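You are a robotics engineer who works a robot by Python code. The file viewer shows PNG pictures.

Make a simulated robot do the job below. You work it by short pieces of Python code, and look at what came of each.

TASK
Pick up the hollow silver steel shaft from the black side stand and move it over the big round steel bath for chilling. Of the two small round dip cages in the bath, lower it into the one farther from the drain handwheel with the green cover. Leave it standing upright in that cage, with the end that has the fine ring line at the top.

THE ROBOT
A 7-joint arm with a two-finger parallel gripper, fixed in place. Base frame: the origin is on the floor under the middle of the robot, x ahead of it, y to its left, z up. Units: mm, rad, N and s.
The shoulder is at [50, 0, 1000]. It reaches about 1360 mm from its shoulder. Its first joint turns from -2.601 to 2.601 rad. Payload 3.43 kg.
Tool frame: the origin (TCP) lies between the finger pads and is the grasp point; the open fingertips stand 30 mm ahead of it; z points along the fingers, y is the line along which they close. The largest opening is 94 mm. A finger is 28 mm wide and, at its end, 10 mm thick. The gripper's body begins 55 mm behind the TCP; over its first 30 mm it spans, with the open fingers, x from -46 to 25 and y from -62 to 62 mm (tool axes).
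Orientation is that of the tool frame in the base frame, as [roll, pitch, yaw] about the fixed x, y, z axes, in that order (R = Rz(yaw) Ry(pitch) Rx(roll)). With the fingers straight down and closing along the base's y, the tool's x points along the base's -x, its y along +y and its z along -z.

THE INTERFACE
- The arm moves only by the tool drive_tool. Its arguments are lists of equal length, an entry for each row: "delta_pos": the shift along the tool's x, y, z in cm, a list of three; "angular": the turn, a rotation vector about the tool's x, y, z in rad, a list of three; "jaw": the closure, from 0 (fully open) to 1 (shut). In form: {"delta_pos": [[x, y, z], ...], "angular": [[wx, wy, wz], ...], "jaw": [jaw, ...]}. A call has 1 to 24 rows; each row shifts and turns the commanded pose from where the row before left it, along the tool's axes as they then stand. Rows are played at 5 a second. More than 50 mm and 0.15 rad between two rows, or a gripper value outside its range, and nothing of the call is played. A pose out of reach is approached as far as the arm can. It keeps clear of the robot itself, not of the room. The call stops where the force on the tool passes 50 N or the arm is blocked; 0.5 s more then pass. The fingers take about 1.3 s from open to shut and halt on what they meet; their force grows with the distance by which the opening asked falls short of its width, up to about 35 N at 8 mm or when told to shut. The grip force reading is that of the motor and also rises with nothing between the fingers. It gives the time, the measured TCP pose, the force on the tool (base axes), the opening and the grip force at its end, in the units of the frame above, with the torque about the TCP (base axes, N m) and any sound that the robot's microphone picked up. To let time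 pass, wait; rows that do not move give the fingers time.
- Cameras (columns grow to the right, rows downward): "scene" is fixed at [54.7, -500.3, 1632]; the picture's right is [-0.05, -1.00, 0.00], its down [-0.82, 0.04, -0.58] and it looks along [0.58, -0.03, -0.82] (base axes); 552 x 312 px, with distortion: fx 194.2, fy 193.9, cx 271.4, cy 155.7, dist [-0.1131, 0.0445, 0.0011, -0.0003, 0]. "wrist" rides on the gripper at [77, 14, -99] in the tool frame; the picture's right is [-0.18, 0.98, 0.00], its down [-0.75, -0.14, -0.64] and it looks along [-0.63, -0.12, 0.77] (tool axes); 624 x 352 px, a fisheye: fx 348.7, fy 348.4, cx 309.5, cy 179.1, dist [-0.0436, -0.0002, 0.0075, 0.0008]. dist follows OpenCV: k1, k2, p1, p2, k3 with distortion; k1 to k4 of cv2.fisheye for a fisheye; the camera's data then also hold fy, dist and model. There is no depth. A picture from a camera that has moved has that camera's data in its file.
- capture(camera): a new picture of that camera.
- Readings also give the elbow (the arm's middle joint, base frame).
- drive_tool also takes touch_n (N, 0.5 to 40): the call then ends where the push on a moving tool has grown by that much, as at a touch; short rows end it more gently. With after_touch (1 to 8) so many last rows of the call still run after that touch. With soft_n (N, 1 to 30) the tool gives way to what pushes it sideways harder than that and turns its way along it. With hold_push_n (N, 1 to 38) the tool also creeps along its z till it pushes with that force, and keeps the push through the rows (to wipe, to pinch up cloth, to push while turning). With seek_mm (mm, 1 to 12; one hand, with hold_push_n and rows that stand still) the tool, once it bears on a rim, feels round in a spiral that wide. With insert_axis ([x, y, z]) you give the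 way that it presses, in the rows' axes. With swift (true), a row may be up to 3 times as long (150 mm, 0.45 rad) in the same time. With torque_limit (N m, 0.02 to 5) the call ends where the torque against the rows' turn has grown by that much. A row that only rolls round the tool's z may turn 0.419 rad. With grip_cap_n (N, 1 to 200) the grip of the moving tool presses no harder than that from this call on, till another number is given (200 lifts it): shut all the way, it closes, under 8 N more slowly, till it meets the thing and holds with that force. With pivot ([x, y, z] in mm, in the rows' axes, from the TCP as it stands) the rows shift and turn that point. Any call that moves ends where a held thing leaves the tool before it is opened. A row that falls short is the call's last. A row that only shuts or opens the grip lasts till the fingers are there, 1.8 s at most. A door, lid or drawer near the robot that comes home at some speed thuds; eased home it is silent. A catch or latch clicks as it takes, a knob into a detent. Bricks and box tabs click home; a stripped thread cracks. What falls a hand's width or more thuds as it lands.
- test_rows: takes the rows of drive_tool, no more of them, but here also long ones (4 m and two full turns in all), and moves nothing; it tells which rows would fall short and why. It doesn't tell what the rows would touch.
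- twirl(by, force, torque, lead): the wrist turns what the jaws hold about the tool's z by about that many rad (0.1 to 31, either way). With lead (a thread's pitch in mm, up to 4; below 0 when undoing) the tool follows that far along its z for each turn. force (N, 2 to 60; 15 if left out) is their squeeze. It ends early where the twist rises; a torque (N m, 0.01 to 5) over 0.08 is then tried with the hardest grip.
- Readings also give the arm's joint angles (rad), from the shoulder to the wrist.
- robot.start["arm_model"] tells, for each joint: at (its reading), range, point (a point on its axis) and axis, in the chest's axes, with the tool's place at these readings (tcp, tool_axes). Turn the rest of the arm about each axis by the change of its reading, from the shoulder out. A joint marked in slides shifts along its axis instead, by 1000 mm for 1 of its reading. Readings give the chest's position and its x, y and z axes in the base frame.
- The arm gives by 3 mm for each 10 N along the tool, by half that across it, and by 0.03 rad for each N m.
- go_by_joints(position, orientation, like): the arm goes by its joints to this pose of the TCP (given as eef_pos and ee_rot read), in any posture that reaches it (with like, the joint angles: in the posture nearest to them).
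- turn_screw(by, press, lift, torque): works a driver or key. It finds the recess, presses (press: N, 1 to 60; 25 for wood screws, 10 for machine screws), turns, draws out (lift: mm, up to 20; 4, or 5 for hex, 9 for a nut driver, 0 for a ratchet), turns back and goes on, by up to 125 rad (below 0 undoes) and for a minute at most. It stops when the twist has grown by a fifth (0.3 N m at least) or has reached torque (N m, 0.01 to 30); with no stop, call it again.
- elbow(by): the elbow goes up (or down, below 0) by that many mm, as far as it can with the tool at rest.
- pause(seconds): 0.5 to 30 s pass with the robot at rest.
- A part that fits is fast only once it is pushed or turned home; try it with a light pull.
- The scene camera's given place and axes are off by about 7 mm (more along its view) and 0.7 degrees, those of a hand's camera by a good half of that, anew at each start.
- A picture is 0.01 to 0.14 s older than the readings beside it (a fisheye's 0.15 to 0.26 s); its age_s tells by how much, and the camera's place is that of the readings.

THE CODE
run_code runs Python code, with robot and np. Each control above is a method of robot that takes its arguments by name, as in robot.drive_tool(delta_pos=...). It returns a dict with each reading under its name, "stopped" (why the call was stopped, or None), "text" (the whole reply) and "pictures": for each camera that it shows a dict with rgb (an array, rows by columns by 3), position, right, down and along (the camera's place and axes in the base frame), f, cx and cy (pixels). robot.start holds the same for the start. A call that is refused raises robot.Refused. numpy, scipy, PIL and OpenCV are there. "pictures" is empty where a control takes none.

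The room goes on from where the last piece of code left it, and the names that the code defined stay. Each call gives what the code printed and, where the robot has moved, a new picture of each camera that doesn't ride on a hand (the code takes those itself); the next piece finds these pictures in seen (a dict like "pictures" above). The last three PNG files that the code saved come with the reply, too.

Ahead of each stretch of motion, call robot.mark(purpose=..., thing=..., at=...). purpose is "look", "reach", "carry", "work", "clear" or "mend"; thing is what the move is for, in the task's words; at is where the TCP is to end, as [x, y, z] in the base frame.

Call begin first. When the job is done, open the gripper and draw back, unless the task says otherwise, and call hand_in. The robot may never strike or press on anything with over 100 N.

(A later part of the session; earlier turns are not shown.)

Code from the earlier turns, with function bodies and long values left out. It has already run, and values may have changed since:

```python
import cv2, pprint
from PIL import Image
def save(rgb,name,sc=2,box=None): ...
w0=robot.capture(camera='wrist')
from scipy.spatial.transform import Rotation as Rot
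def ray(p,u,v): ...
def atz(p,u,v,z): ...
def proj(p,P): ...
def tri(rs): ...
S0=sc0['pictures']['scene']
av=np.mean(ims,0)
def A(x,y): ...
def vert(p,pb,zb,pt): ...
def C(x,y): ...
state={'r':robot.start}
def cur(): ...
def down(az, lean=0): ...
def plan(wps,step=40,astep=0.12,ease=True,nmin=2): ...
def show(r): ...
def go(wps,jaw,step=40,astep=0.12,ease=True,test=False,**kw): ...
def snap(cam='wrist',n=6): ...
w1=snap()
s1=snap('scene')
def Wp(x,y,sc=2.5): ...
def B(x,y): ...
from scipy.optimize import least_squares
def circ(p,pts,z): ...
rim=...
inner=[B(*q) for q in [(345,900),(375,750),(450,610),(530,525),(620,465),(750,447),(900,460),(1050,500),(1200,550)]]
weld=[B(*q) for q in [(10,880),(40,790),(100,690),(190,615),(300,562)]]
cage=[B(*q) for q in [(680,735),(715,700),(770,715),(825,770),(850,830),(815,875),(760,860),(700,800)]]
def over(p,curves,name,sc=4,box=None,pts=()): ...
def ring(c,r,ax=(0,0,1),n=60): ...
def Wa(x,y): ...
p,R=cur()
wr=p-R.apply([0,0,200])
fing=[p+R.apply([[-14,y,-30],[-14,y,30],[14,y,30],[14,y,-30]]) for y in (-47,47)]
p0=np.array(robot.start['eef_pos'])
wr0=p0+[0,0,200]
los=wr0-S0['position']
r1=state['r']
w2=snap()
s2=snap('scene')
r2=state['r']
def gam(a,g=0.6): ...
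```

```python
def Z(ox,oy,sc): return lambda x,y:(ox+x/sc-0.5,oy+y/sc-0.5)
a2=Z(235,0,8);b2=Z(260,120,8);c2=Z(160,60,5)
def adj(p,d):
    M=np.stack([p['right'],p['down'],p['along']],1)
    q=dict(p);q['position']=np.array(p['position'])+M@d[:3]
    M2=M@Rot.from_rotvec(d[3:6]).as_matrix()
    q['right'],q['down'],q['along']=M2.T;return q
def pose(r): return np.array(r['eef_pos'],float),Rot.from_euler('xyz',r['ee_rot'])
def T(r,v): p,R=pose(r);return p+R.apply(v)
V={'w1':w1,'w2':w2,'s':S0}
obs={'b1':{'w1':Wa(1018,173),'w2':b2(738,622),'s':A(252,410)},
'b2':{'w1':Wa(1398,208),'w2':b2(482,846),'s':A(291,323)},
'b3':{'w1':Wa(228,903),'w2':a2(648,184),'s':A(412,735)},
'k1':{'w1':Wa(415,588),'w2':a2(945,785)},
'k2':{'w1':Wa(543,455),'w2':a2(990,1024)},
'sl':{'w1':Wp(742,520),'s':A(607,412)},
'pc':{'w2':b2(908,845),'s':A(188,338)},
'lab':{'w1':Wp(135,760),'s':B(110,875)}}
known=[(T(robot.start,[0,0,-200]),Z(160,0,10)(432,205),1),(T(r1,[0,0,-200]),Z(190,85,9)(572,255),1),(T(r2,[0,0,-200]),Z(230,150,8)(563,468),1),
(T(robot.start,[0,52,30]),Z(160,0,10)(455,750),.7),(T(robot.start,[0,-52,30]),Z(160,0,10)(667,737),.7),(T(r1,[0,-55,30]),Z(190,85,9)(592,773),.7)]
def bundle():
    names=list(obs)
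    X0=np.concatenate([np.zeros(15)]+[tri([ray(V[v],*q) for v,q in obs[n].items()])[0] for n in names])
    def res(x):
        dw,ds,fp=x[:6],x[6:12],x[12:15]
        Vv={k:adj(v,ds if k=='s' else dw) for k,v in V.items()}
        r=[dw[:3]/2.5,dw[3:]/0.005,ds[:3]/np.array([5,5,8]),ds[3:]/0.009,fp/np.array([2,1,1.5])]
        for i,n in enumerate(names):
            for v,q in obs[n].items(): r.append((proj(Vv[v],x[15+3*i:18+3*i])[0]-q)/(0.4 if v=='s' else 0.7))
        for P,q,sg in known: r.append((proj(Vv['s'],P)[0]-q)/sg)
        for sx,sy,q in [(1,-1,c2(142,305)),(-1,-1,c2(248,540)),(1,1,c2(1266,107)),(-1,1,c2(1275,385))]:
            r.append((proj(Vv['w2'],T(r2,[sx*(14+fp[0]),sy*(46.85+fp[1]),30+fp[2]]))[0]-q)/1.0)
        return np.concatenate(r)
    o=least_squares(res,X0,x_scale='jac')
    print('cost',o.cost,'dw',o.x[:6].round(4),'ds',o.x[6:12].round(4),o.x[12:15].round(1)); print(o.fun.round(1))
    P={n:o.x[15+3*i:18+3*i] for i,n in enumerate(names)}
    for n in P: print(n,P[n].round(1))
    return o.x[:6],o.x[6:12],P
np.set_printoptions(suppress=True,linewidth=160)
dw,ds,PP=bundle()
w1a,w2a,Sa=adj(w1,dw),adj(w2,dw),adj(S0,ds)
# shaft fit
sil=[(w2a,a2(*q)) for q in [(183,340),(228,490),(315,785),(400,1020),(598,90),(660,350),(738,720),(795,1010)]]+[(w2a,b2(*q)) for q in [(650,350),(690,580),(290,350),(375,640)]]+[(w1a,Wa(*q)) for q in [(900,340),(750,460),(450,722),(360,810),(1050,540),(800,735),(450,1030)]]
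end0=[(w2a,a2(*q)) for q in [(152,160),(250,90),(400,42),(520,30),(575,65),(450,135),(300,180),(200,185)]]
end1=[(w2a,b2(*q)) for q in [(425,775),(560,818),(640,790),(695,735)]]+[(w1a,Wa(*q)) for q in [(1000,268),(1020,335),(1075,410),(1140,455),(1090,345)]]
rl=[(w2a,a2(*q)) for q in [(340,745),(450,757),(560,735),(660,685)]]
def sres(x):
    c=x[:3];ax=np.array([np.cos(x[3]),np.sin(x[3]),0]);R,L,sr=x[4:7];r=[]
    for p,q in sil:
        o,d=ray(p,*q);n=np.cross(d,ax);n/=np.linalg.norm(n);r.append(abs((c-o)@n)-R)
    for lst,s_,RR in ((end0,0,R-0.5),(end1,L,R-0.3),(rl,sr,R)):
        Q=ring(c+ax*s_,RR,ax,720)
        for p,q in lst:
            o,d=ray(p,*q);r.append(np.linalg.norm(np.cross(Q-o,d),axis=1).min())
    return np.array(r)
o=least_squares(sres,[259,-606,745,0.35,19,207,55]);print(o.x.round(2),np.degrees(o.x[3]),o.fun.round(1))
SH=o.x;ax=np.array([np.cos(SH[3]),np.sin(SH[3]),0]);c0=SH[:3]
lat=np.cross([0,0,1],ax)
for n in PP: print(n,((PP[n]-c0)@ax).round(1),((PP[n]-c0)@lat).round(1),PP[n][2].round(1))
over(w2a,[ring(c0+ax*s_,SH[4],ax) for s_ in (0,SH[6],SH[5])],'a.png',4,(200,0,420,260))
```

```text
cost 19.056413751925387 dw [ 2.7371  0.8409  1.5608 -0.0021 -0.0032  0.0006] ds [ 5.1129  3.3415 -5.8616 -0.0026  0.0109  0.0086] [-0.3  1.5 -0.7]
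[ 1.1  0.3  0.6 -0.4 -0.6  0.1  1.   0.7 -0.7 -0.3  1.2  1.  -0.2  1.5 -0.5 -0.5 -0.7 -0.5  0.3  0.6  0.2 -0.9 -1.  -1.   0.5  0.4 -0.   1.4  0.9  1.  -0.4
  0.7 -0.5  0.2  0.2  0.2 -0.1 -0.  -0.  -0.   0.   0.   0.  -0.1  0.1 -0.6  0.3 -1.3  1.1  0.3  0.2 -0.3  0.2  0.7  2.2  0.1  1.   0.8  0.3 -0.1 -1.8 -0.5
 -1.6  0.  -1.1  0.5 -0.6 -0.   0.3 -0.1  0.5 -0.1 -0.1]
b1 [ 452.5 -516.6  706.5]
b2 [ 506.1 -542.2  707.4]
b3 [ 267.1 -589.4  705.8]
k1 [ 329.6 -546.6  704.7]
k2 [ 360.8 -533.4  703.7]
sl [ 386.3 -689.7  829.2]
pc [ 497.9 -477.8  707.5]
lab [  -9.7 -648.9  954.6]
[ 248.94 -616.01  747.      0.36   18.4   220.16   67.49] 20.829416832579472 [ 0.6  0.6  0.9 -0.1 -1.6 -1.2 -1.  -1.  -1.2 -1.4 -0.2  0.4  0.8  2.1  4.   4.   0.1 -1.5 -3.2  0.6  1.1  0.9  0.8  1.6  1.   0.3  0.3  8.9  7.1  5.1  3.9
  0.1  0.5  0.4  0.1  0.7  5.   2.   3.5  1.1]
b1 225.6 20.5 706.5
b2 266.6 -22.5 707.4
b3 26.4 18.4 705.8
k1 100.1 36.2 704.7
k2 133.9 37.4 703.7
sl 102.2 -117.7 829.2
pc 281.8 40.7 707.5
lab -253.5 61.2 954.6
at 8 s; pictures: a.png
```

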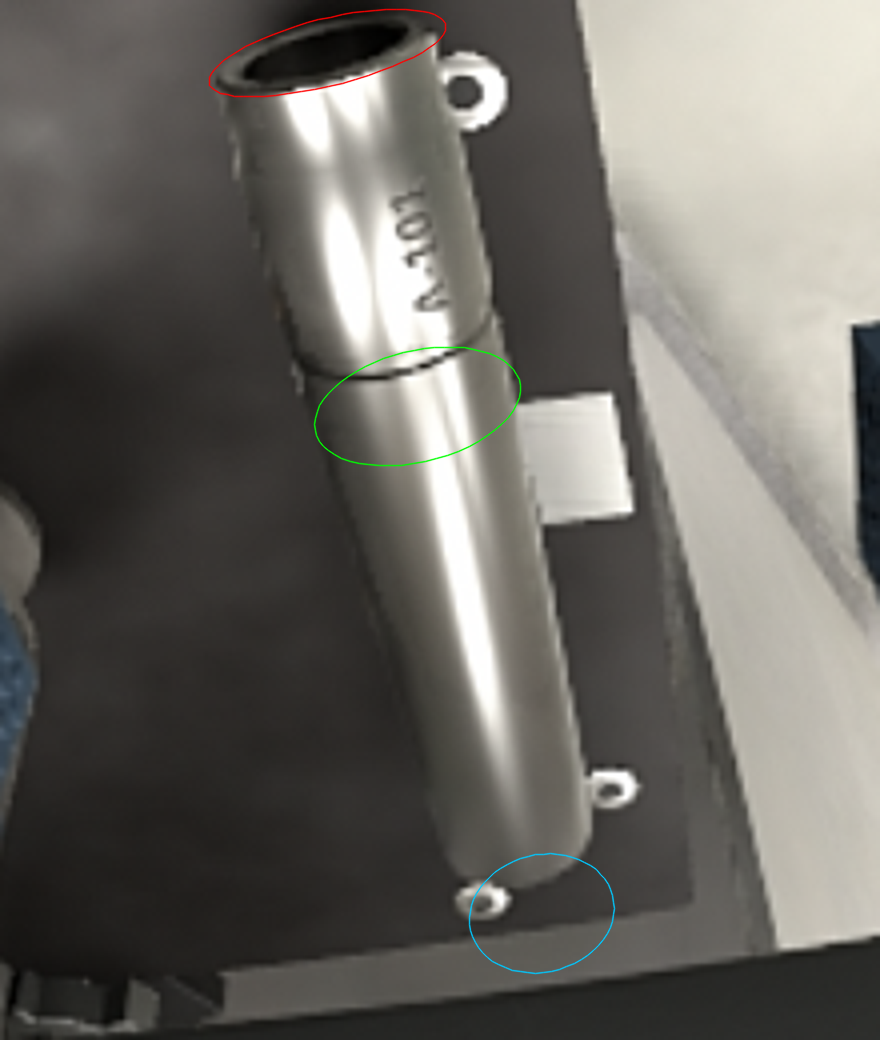

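```python
o=least_squares(sres,[255,-618,724,0.35,19,207,50]);print(o.x.round(2),np.degrees(o.x[3]),o.fun.round(1))
SH=o.x;ax=np.array([np.cos(SH[3]),np.sin(SH[3]),0]);c0=SH[:3]
lat=np.cross([0,0,1],ax)
for n in PP: print(n,((PP[n]-c0)@ax).round(1),((PP[n]-c0)@lat).round(1),PP[n][2].round(1))
for nm,q in (('b4',A(513,777)),('corner',A(440,860)),('edge',A(545,812))):
    P=atz(Sa,*q,705);print(nm,((P-c0)@ax).round(1),((P-c0)@lat).round(1))
over(w2a,[ring(c0+ax*s_,SH[4],ax) for s_ in (0,SH[6],SH[5])]+[ring(c0,14.5,ax)],'a.png',4,(200,0,420,260))
over(w1a,[ring(c0+ax*s_,SH[4],ax) for s_ in (0,SH[6],SH[5])],'b.png',5,(170,10,360,170))
wp=[Wp(*q) for q in [(85,545),(130,505),(200,487),(290,493),(490,565),(550,600)]]
def tres(x):
    return [np.linalg.norm(atz(p,*q,x[2])[:2]-x[:2])-x[3] for p,l in ((Sa,weld),(w1a,wp)) for q in l]
o=least_squares(tres,[-178,-966,700,378]);print('weld',o.x.round(1),o.fun.round(1));TK=o.x
for z in (1050,1100,1150,1180,1200):
    print(z,'rim',circ(Sa,rim,z),'inner',circ(Sa,inner,z),'cage',circ(Sa,cage,z))
print('redlight',tri([ray(w2a,*Wp(35,520)),ray(Sa,*A(760,550))]))
```

```text
[ 256.64 -616.39  724.19    0.36   19.89  207.11   55.68] 20.545489616784234 [ 0.7  0.7  0.9 -0.4 -0.9 -0.2  0.1  0.3  0.3  0.3 -0.6 -0.3 -1.3 -0.   1.7  1.5  1.3 -0.1 -1.4  0.6  1.1  0.8  0.5  1.4  1.1  0.3  0.3  0.1  0.2  0.1  0.5
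  0.6  1.2  0.1  0.5  0.4  0.4  0.1  0.1  0.2]
b1 218.4 24.7 706.5
b2 259.7 -18.1 707.4
b3 19.3 21.6 705.8
k1 92.8 39.8 704.7
k2 126.7 41.1 703.7
sl 95.7 -114.1 829.2
pc 274.6 45.1 707.5
lab -260.9 63.0 954.6
b4 -21.6 -14.5
corner -42.1 37.9
edge -43.8 -21.1
weld [-162.7 -949.   713.7  350.9] [ 3.5  2.   0.2 -5.2  0.7  2.  -4.1 -2.3  0.2  1.5  1.5]
1050 rim (array([ -268. , -1129.5]), np.float64(523.2), np.float64(1.69)) inner (array([ -199.3, -1075.9]), np.float64(377.8), np.float64(1.87)) cage (array([  10.5, -980.7]), np.float64(36.4), np.float64(0.46))
1100 rim (array([ -241. , -1076.1]), np.float64(478.4), np.float64(1.55)) inner (array([ -178.1, -1027.1]), np.float64(345.5), np.float64(1.71)) cage (array([  13.7, -940. ]), np.float64(33.3), np.float64(0.42))
1150 rim (array([ -213.9, -1022.7]), np.float64(433.7), np.float64(1.4)) inner (array([-156.9, -978.3]), np.float64(313.2), np.float64(1.55)) cage (array([  17. , -899.3]), np.float64(30.2), np.float64(0.38))
1180 rim (array([-197.7, -990.7]), np.float64(406.9), np.float64(1.31)) inner (array([-144.2, -949. ]), np.float64(293.8), np.float64(1.45)) cage (array([  18.9, -875. ]), np.float64(28.3), np.float64(0.35))
1200 rim (array([-186.9, -969.4]), np.float64(389.0), np.float64(1.26)) inner (array([-135.8, -929.5]), np.float64(280.9), np.float64(1.39)) cage (array([  20.2, -858.7]), np.float64(27.1), np.float64(0.34))
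redlight (array([ 295.01268494, -736.09416606,  878.59872169]), [np.float64(0.6867692257852152), np.float64(0.6867692257851742)])
at 8 s; pictures: a.png, b.png
```

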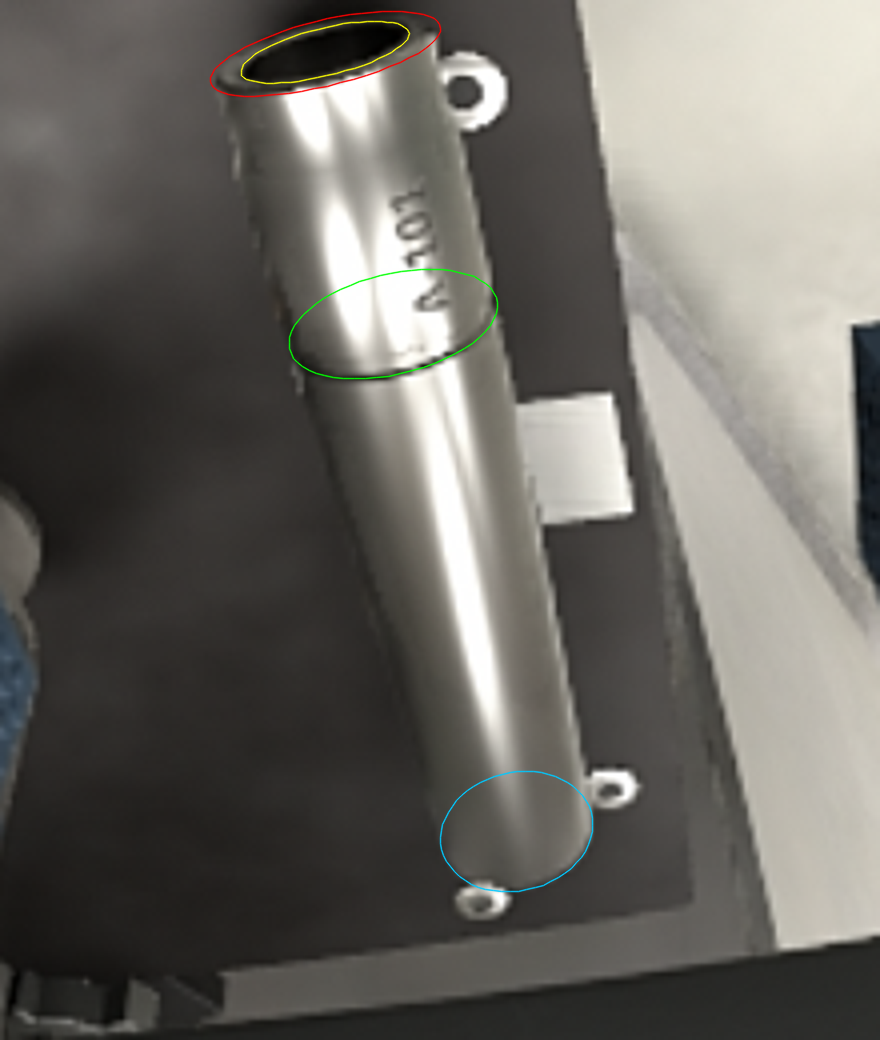

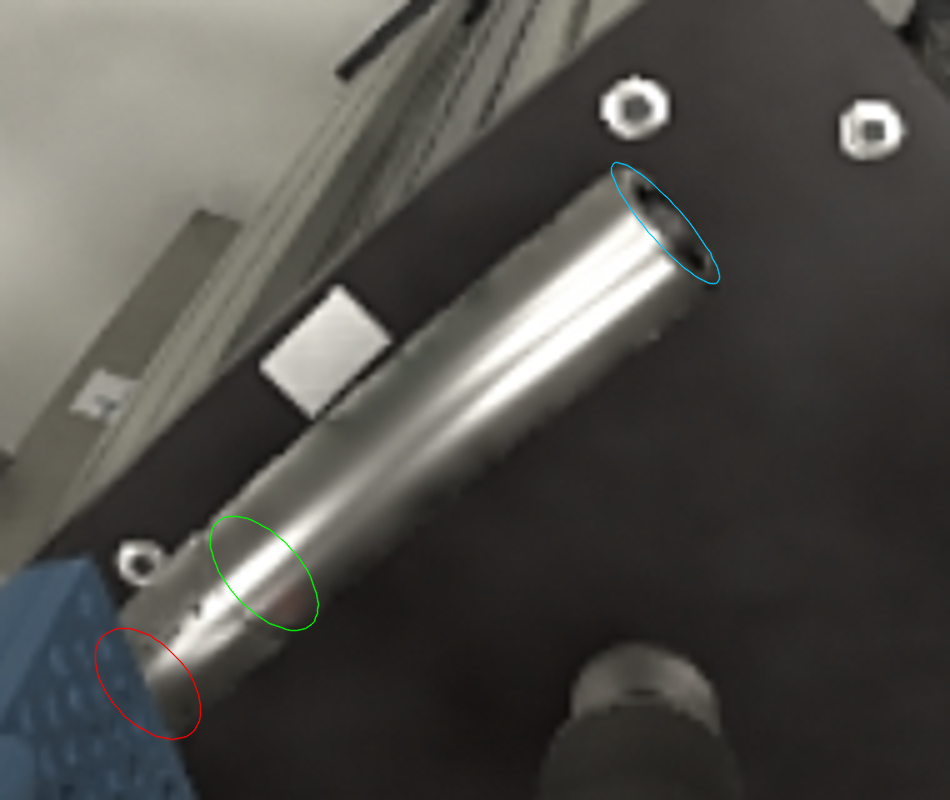

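```python
AZ=np.degrees(SH[3])
G=c0+ax*25;G[2]=738
Rg=down(AZ,45)
print(G)
go([(G+[0,0,18],Rg)],0.25,step=20,astep=0.09,test=True)
robot.mark(purpose='reach',thing='hollow silver steel shaft',at=G.round().tolist())
go([(G+[0,0,18],Rg)],0.25,step=20,astep=0.09)
w3=snap(); s3=snap('scene'); r3=state['r']
w3a=adj(w3,dw)
over(w3a,[ring(c0+ax*s_,SH[4],ax) for s_ in (0,SH[6],SH[5])]+[ring(c0,14.3,ax)],'w.png',2.5)
save(s3['rgb'],'s.png',8,(230,170,380,300))
```

```text
[ 280.0515874  -607.61972025  738.        ]
10 every row is in reach
{'stopped': None, 'time': 10.1, 'eef_pos': [281.1, -606.7, 756.8], 'ee_rot': [-3.14, 0.785, -2.782], 'contact_force': [-0.2, -0.4, -0.2], 'moment': [0.03, -0.01, 0.05], 'opening': 71.0, 'grasp_force': 0.1, 'joint angles': [1.422, 1.419, 0.086, 0.086, 0.766, -1.607, -1.826]}
joints allow a turn about the tool's z of: [4.712, -1.047]
at 10 s; pictures: scene, w.png, s.png
```

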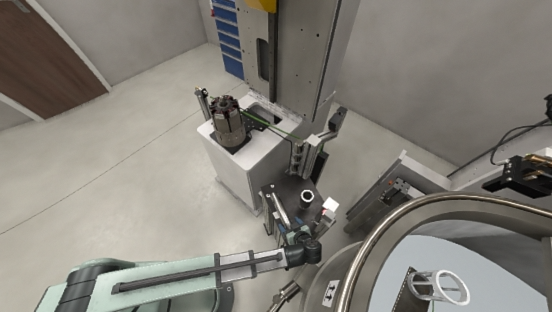

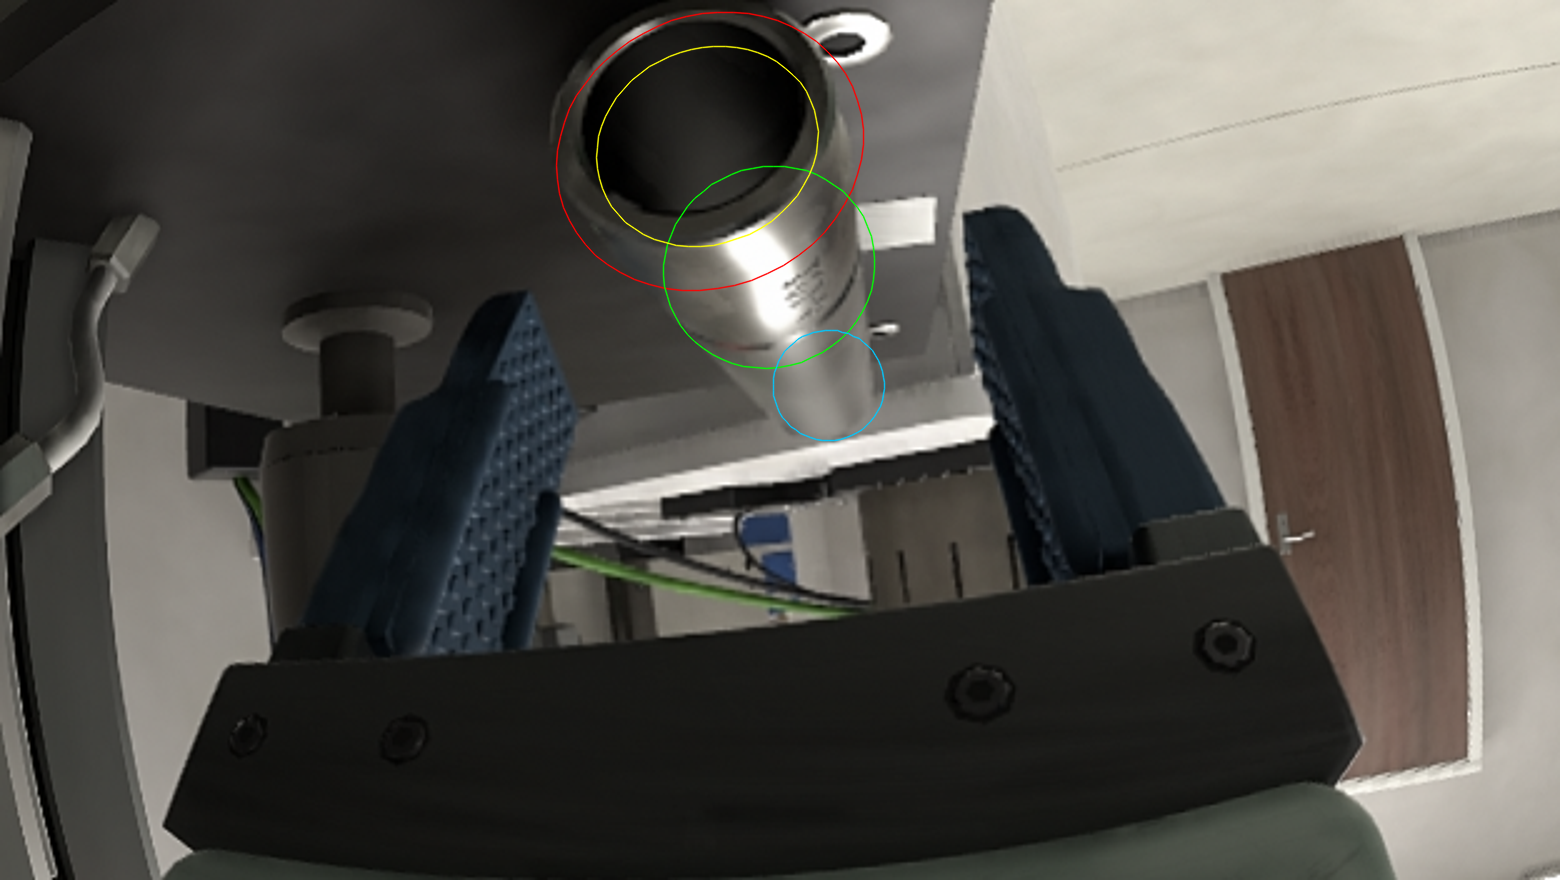

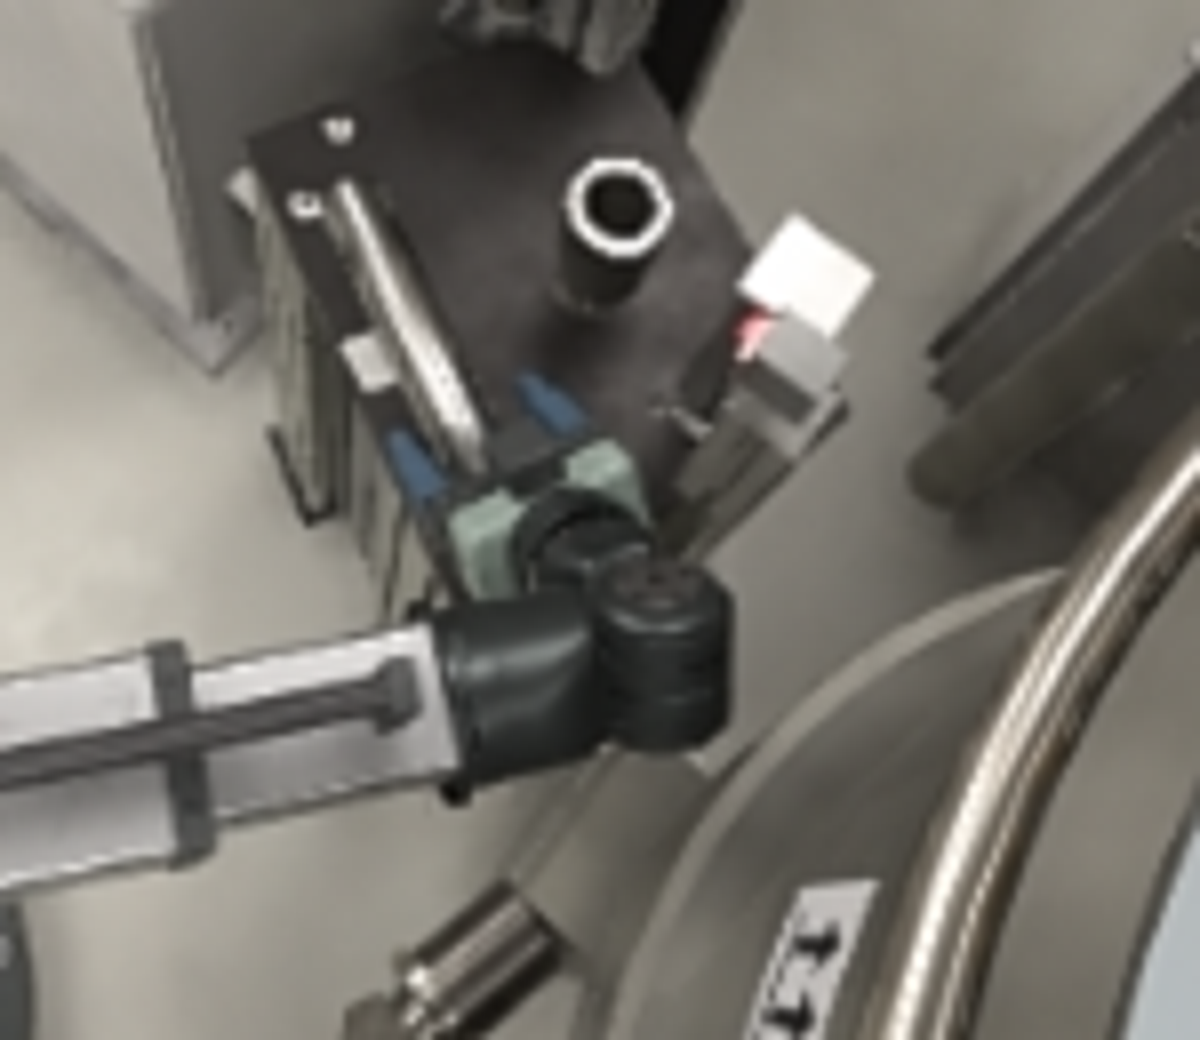

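```python
V['w3']=w3
obs['b3']['w3']=Wp(840,41);obs['b1']['w3']=Wp(880,329);obs['k1']['w3']=Wp(936,197);obs['k2']['w3']=Wp(934,241);obs['pc']['w3']=Wp(928,353)
known.append((T(r3,[0,0,-200]),Z(230,170,8)(664,655),1))
dw,ds,PP=bundle()
w1a,w2a,w3a,Sa=adj(w1,dw),adj(w2,dw),adj(w3,dw),adj(S0,ds)
print('end0',tri([ray(w2a,*a2(372,105)),ray(w3a,*Wp(694,116))]))
print('end1',tri([ray(w1a,*Wa(1067,358)),ray(w3a,*Wp(829,385)),ray(w2a,*b2(553,697))]))
print('ringline',tri([ray(w2a,*a2(500,650)),ray(w3a,*Wp(760,250))]))
save(gam(w3['rgb']),'a.png',6,(200,0,400,190))
```

```text
cost 53.89613604144135 dw [ 2.9282  1.2412 -0.2952  0.0005 -0.0024  0.0058] ds [ 3.2158  3.9262 -4.7852 -0.0015  0.0126  0.0102] [-0.1  2.3 -0.3]
[ 1.2  0.5 -0.1  0.1 -0.5  1.2  0.6  0.8 -0.6 -0.2  1.4  1.1 -0.1  2.3 -0.2  0.3 -0.4 -2.4  0.   0.8  0.2  2.2 -0.  -1.1 -1.3 -1.3  0.6  0.3 -0.1  3.1 -0.
 -2.2 -0.7  1.2  0.2  1.8  0.1  1.3  0.2 -2.4  0.2  2.1 -0.2  0.8  0.6 -2.5  0.6  2.3 -0.5  0.   0.  -0.   0.  -2.5  0.4 -1.3  0.6  1.7 -0.2  0.7  0.4 -0.7
  0.4  0.5  2.2  0.3  1.   1.3  0.4 -0.3 -1.6 -0.7 -1.5  0.3 -1.  -0.7 -1.3 -0.3  0.2 -0.6  0.9 -1.2 -0.  -0.9 -0.6]
b1 [ 454.6 -516.6  703.9]
b2 [ 508.  -541.8  705.6]
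b3 [ 267.8 -589.6  700.1]
k1 [ 330.9 -546.4  701.6]
k2 [ 362.4 -533.4  701.6]
sl [ 386.9 -689.   829. ]
pc [ 501.2 -477.5  705.1]
lab [  -9.2 -646.7  953.6]
end0 (array([ 257.4148517 , -616.06293265,  719.28974747]), [np.float64(0.672472849276807), np.float64(0.6724728492769744)])
end1 (array([ 451.7755019 , -542.88877215,  723.39293207]), [np.float64(0.8851914780928668), np.float64(0.7694309833820188), np.float64(0.729977561771584)])
ringline (array([ 311.06345463, -596.45217051,  720.23621365]), [np.float64(0.26302757682478345), np.float64(0.26302757682496364)])
at 10 s; pictures: a.png
```

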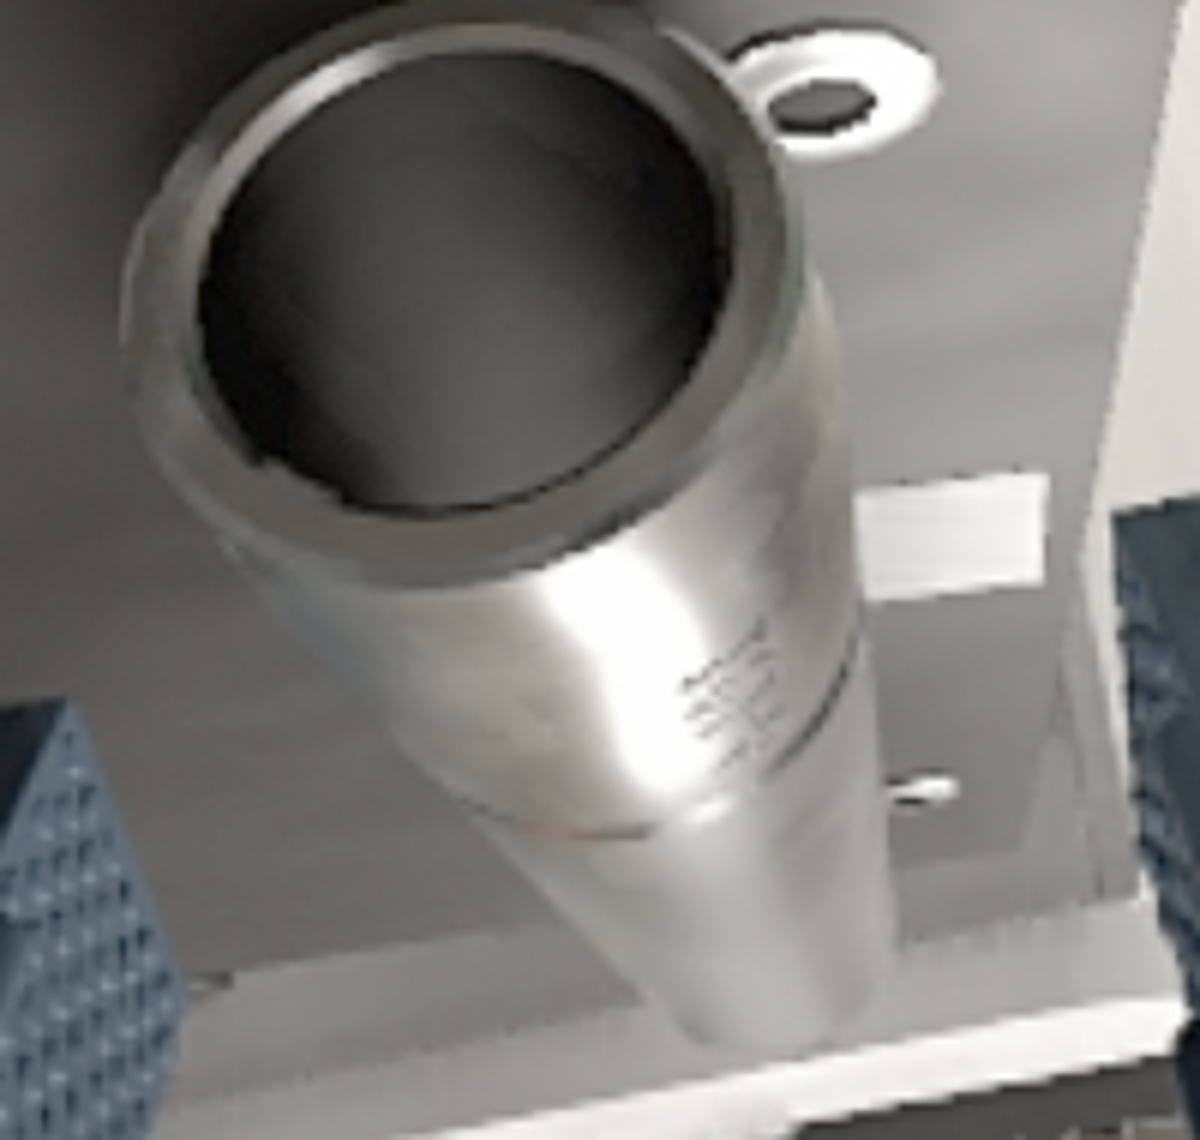

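```python
c0=np.array([257.4,-616.1,720.0])
G=c0+ax*25;G[2]=734
r=go([(G,Rg)],0.33,step=8,touch_n=6)
if not r['stopped']:
    r=robot.drive_tool(delta_pos=[[0,0,0]]*3,angular=[[0,0,0]]*3,jaw=[1,1,1]);state['r']=r;show(r)
w4=snap(); r4=state['r']
over(adj(w4,dw),[ring(c0+ax*s_,SH[4],ax) for s_ in (0,SH[6],SH[5])]+[ring(c0,14.3,ax)],'w.png',2.5)
```

```text
{'stopped': None, 'time': 11.6, 'eef_pos': [280.2, -607.5, 734.0], 'ee_rot': [-3.14, 0.785, -2.782], 'contact_force': [-0.1, 0.2, -0.6], 'moment': [-0.02, -0.03, 0.01], 'opening': 63.0, 'grasp_force': 0.0, 'joint angles': [1.422, 1.386, 0.087, 0.087, 0.764, -1.585, -1.85]}
joints allow a turn about the tool's z of: [4.712, -1.047]
{'stopped': None, 'time': 12.7, 'eef_pos': [280.2, -607.3, 734.1], 'ee_rot': [-3.139, 0.785, -2.782], 'contact_force': [-0.1, 0.1, 0.6], 'moment': [0.02, 0.0, 0.0], 'opening': 42.9, 'grasp_force': 34.5, 'joint angles': [1.422, 1.386, 0.087, 0.087, 0.764, -1.585, -1.852]}
mean force: [0.19, -0.02, 0.36]
joints allow a turn about the tool's z of: [4.712, -1.047]
at 13 s; pictures: scene, w.png
```

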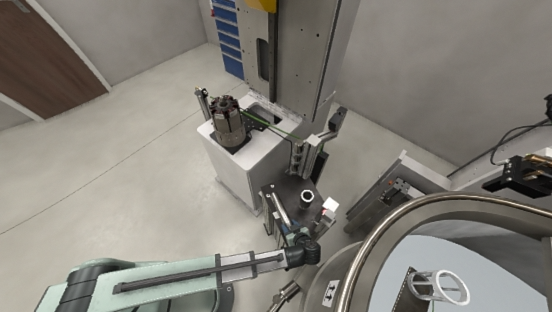

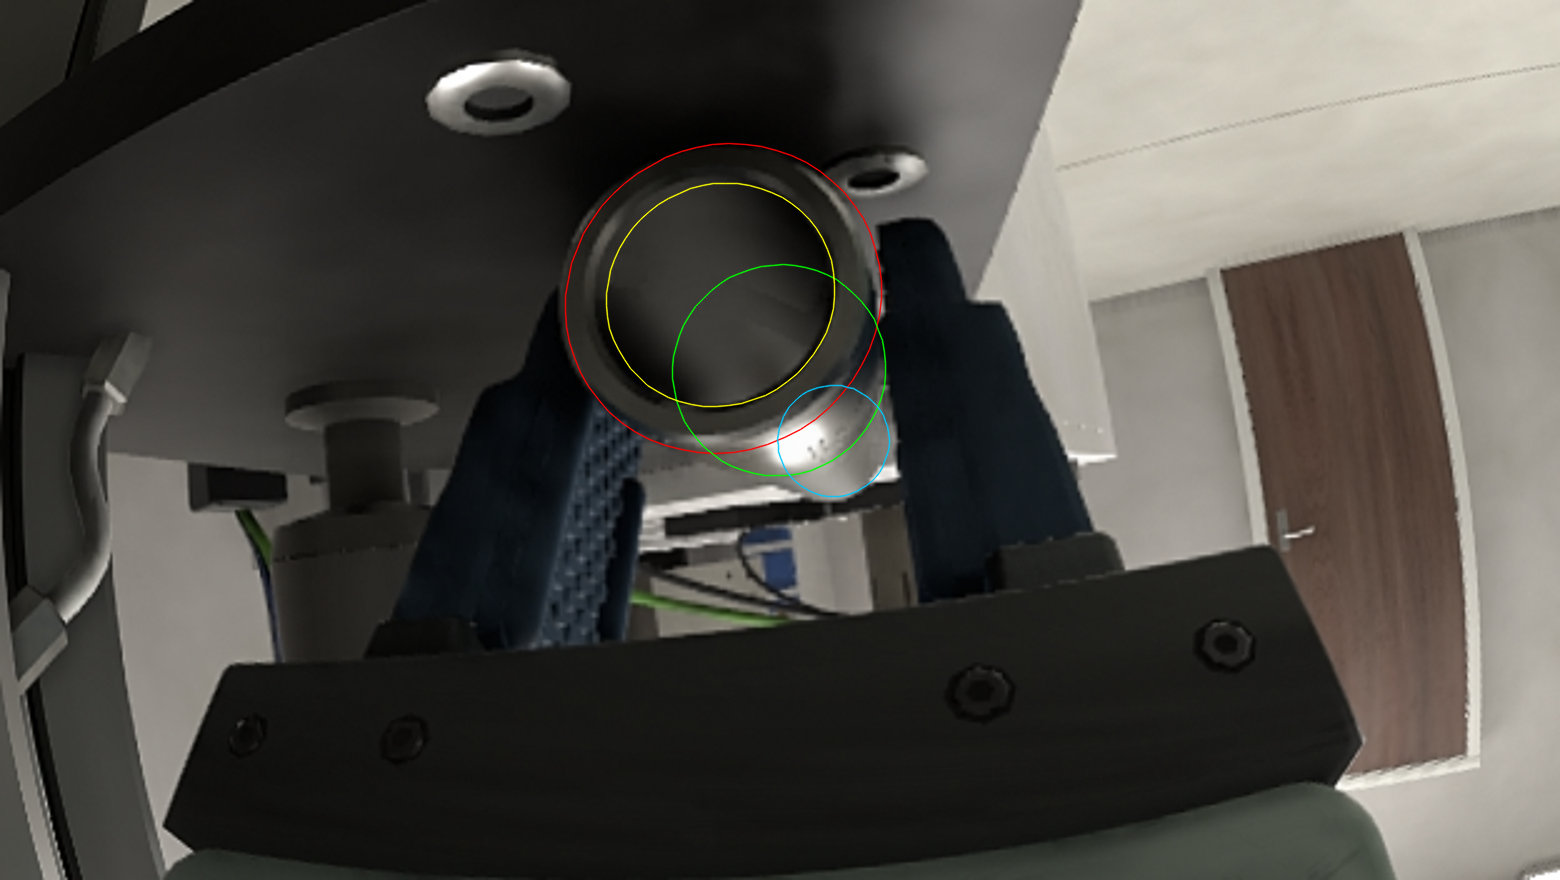

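```python
# green cable: match w1 points to the scene polyline
cab=np.array([C(365,312),C(450,350),C(530,385),C(630,435),C(720,472)])
tt=np.linspace(0,4,200);cabs=np.stack([np.interp(tt,range(5),cab[:,i]) for i in (0,1)],1)
for q in [(1205,130),(1365,268),(1450,150),(1535,5)]:
    best=min((tri([ray(w1a,*Wp(*q)),ray(Sa,*c)]) for c in cabs),key=lambda t:t[1][0]);print(best[0].round(),round(best[1][0],1))
pg,Rgm=pose(r4)
top_t=Rgm.inv().apply(c0-pg); ax_t=Rgm.inv().apply(ax); print(top_t,ax_t)
E=c0+ax*207-[0,0,20]
wps=[]
for a in np.linspace(7.5,90,12):
    Q=Rot.from_rotvec(lat*np.radians(a))
    lift=np.interp(a,[0,15,65,90],[0,3,4,12])
    wps.append((E+Q.apply(pg-E)+[0,0,lift],Q*Rgm))
print(wps[-1][0],wps[-1][0]-wps[-1][1].apply([0,0,200]),wps[-1][1].apply(ax_t))
go(wps,1,step=20,astep=0.1,test=True)
```

```text
[ 515. -416. 1186.] 32.4
[ 793. -728.  733.] 5.7
[ 827. -632.  771.] 0.1
[ 860. -537.  811.] 0.0
[27.25365533 -0.23291873 -7.29890538] [-0.70738791  0.00082634  0.70682506]
[ 483.08082556 -531.26232031  894.56185201] [ 615.42712689 -481.25841937 1035.9268633 ] [ 0.  0. -1.]
18 every row is in reach
at 13 s; pictures: scene
```

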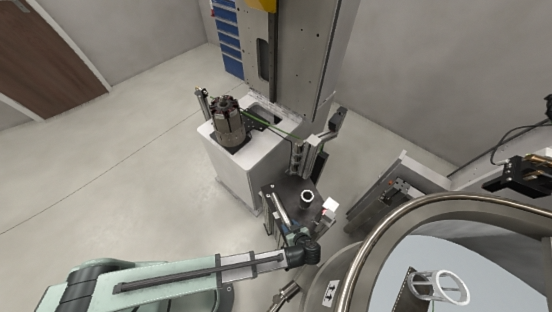

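```python
robot.mark(purpose='carry',thing='hollow silver steel shaft',at=[25,-890,1235])
go(wps,1,step=20,astep=0.085)
w5=snap(); s5=snap('scene'); r5=state['r']
def shaft_curves(r,top=None,a=None):
    p,R=pose(r);top=top_t if top is None else top;a=ax_t if a is None else a
    c=p+R.apply(top);a=R.apply(a)
    return [ring(c+a*s_,20,a) for s_ in (0,55.7,207)]+[ring(c,14.3,a)]
over(adj(w5,dw),shaft_curves(r5),'w.png',2.5)
over(adj(s5,ds),shaft_curves(r5),'s.png',8,(220,100,350,230))
```

```text
{'stopped': None, 'time': 17.1, 'eef_pos': [484.1, -532.2, 894.1], 'ee_rot': [3.141, -0.777, -2.782], 'contact_force': [-1.0, 0.8, -10.0], 'moment': [0.06, -0.17, 0.0], 'opening': 39.8, 'grasp_force': 35.0, 'joint angles': [0.707, 1.62, 0.122, 0.122, -0.724, -1.955, -1.229]}
joints allow a turn about the tool's z of: [0.698, -1.745]
at 17 s; pictures: scene, w.png, s.png
```

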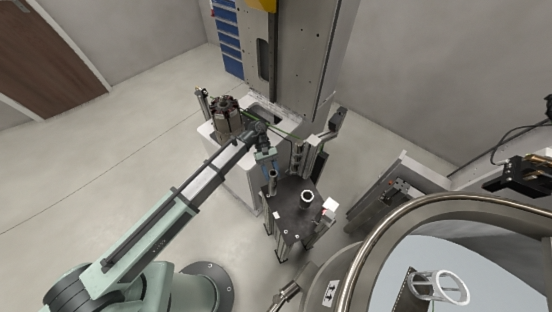

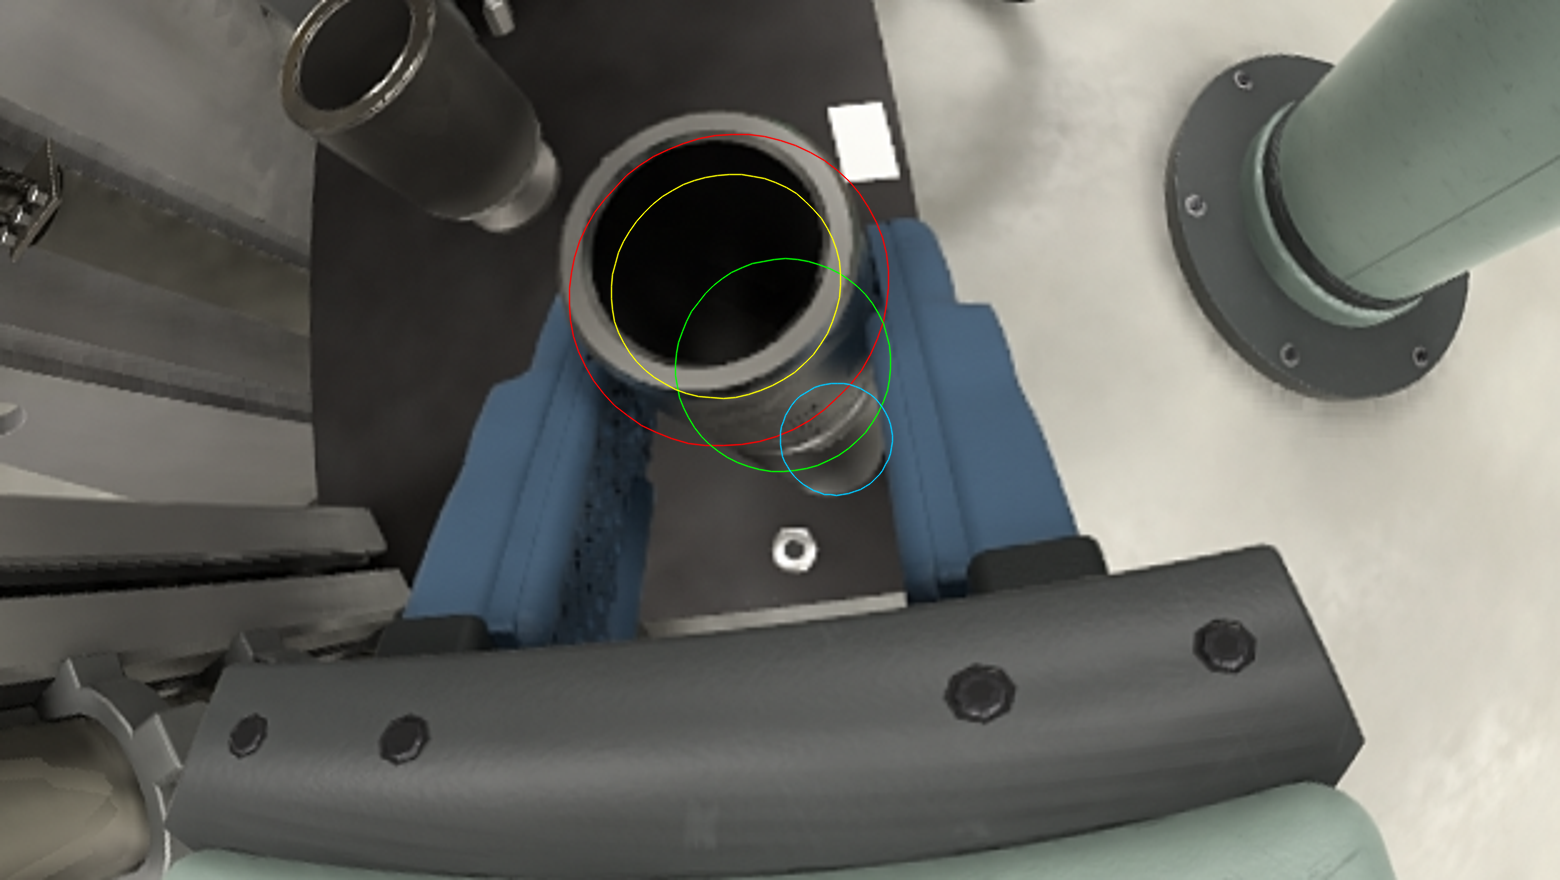

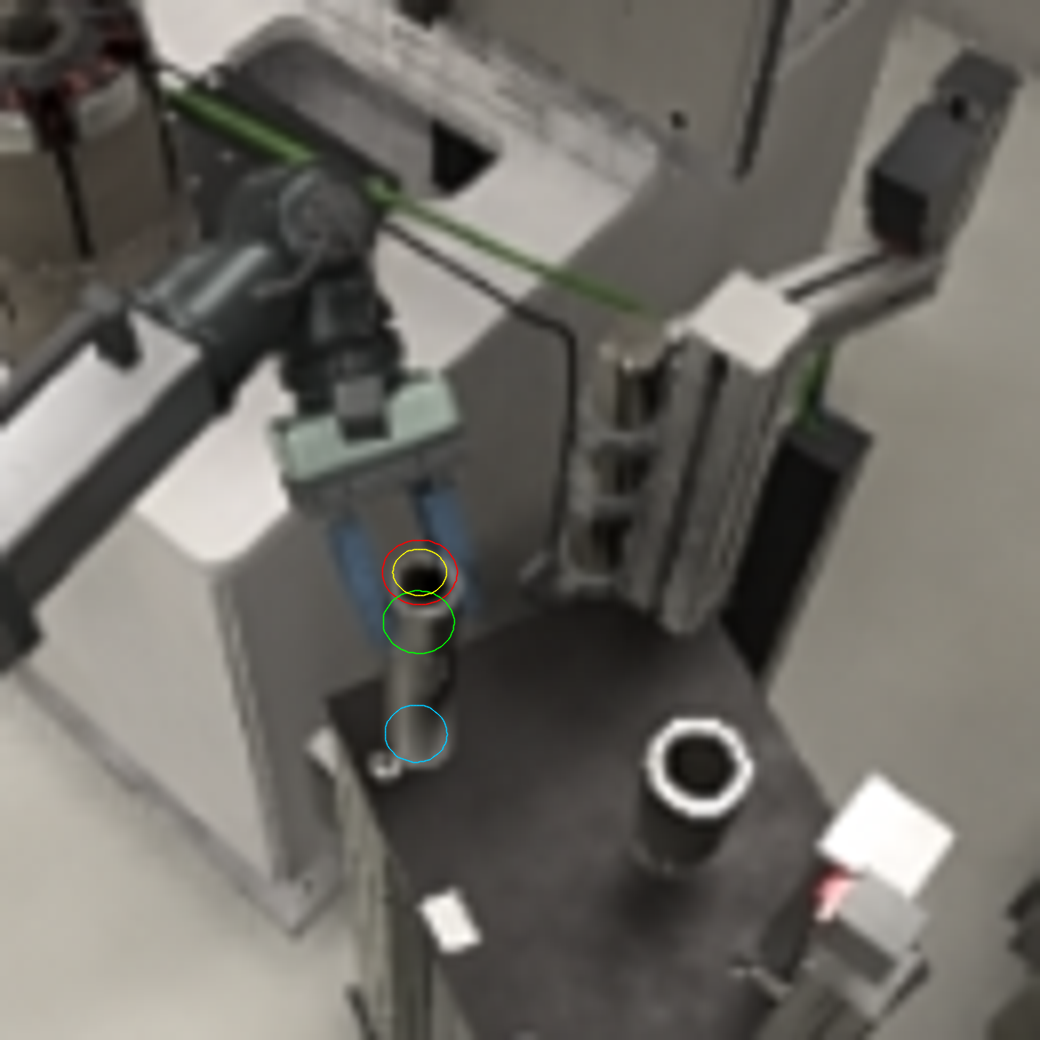

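```python
def campose(p,R):
    p5,R5=pose(r5);w=adj(w5,dw);Q=R*R5.inv();q=dict(w)
    q['position']=np.array(p)+Q.apply(w['position']-p5)
    for k in ('right','down','along'): q[k]=Q.apply(w[k])
    return q
def upr(az): return down(az-180,-45)
for P in ([235,-770,1455],[190,-815,1455],[160,-835,1450],[120,-860,1445],[80,-880,1440]):
    print(P,(proj(campose(P,upr(243)),[[17,-900,1150],[17,-900,1055],[-150,-830,1150],[232,-1092,1186],[179,-915,1319]])*2.5).round().tolist())
W2=[([462,-550,1010],upr(218)),([370,-640,1320],upr(243)),([235,-770,1455],upr(243))]
go(W2,1,step=32,astep=0.1,test=True)
save(gam(w5['rgb']),'a.png',6,(210,30,400,215))
```

```text
[235, -770, 1455] [[1031.0, 67.0], [1012.0, 136.0], [1293.0, 38.0], [521.0, 20.0], [718.0, 37.0]]
[190, -815, 1455] [[1023.0, 166.0], [1003.0, 224.0], [1299.0, 125.0], [491.0, 116.0], [680.0, 199.0]]
[160, -835, 1450] [[1005.0, 221.0], [986.0, 272.0], [1295.0, 171.0], [459.0, 170.0], [633.0, 296.0]]
[120, -860, 1445] [[975.0, 300.0], [960.0, 339.0], [1283.0, 238.0], [417.0, 246.0], [568.0, 432.0]]
[80, -880, 1440] [[935.0, 377.0], [927.0, 403.0], [1262.0, 305.0], [373.0, 318.0], [498.0, 558.0]]
23 every row is in reach
at 17 s; pictures: scene, a.png
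```

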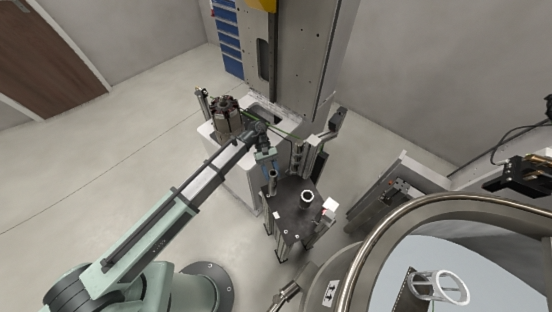

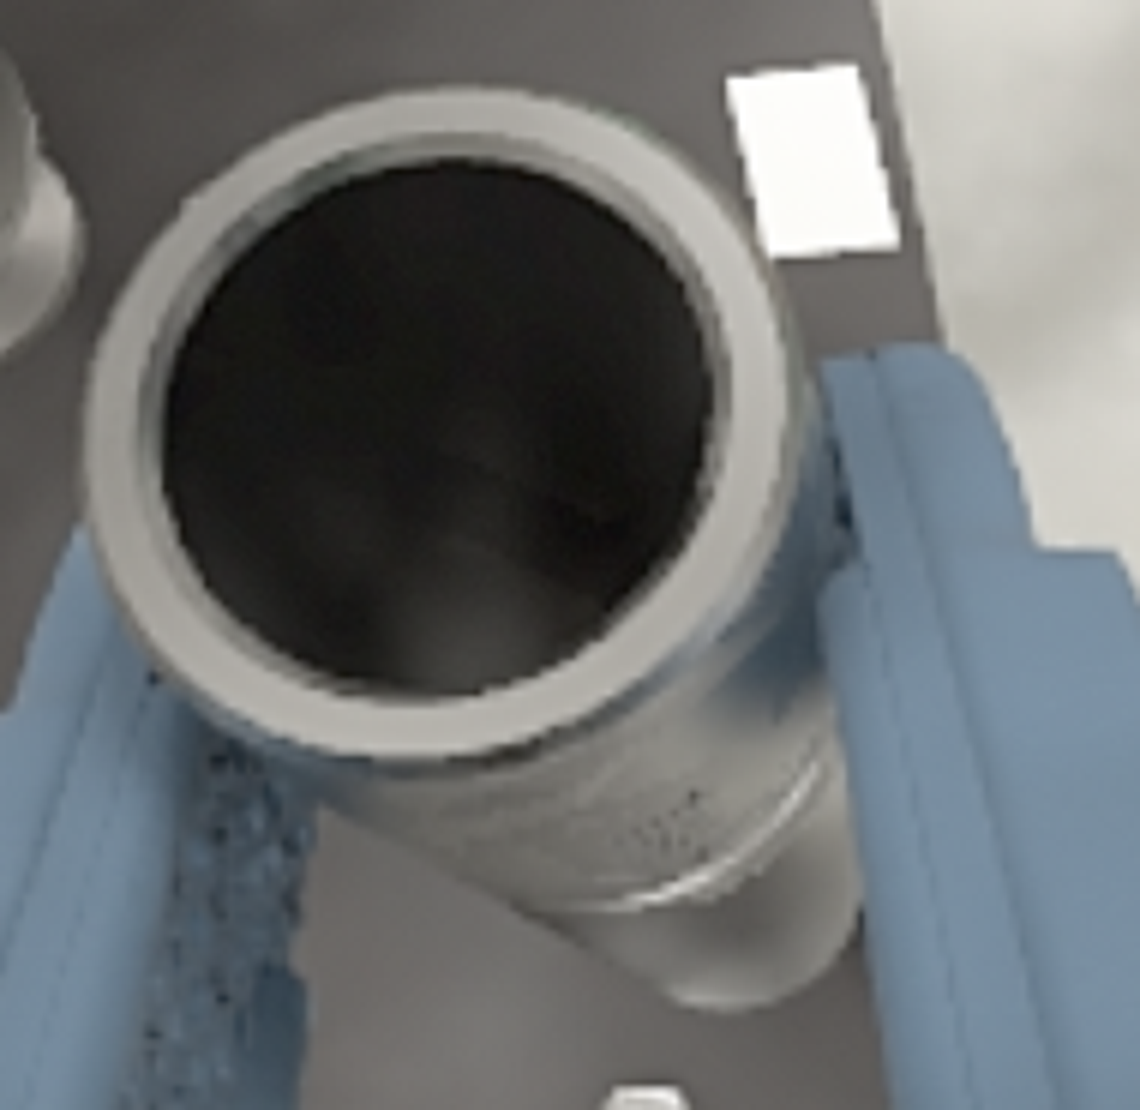

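```python
W2=[([462,-550,1010],upr(218)),([370,-640,1320],upr(243)),([228,-778,1458],upr(243))]
go(W2,1,step=31.5,astep=0.1)
w6=snap(); s6=snap('scene'); r6=state['r']
save(w6['rgb'],'w.png',2.5)
save(s6['rgb'],'s.png',4,(270,50,552,312))
```

```text
{'stopped': None, 'time': 22.2, 'eef_pos': [231.1, -775.3, 1461.2], 'ee_rot': [3.135, -0.793, -2.039], 'contact_force': [-0.2, 0.2, -9.7], 'moment': [0.19, -0.09, 0.03], 'opening': 39.8, 'grasp_force': 34.7, 'joint angles': [1.208, 2.286, 0.209, 0.209, -0.564, -1.67, -2.546]}
joints allow a turn about the tool's z of: [5.411, -0.349]
at 22 s; pictures: scene, w.png, s.png
```

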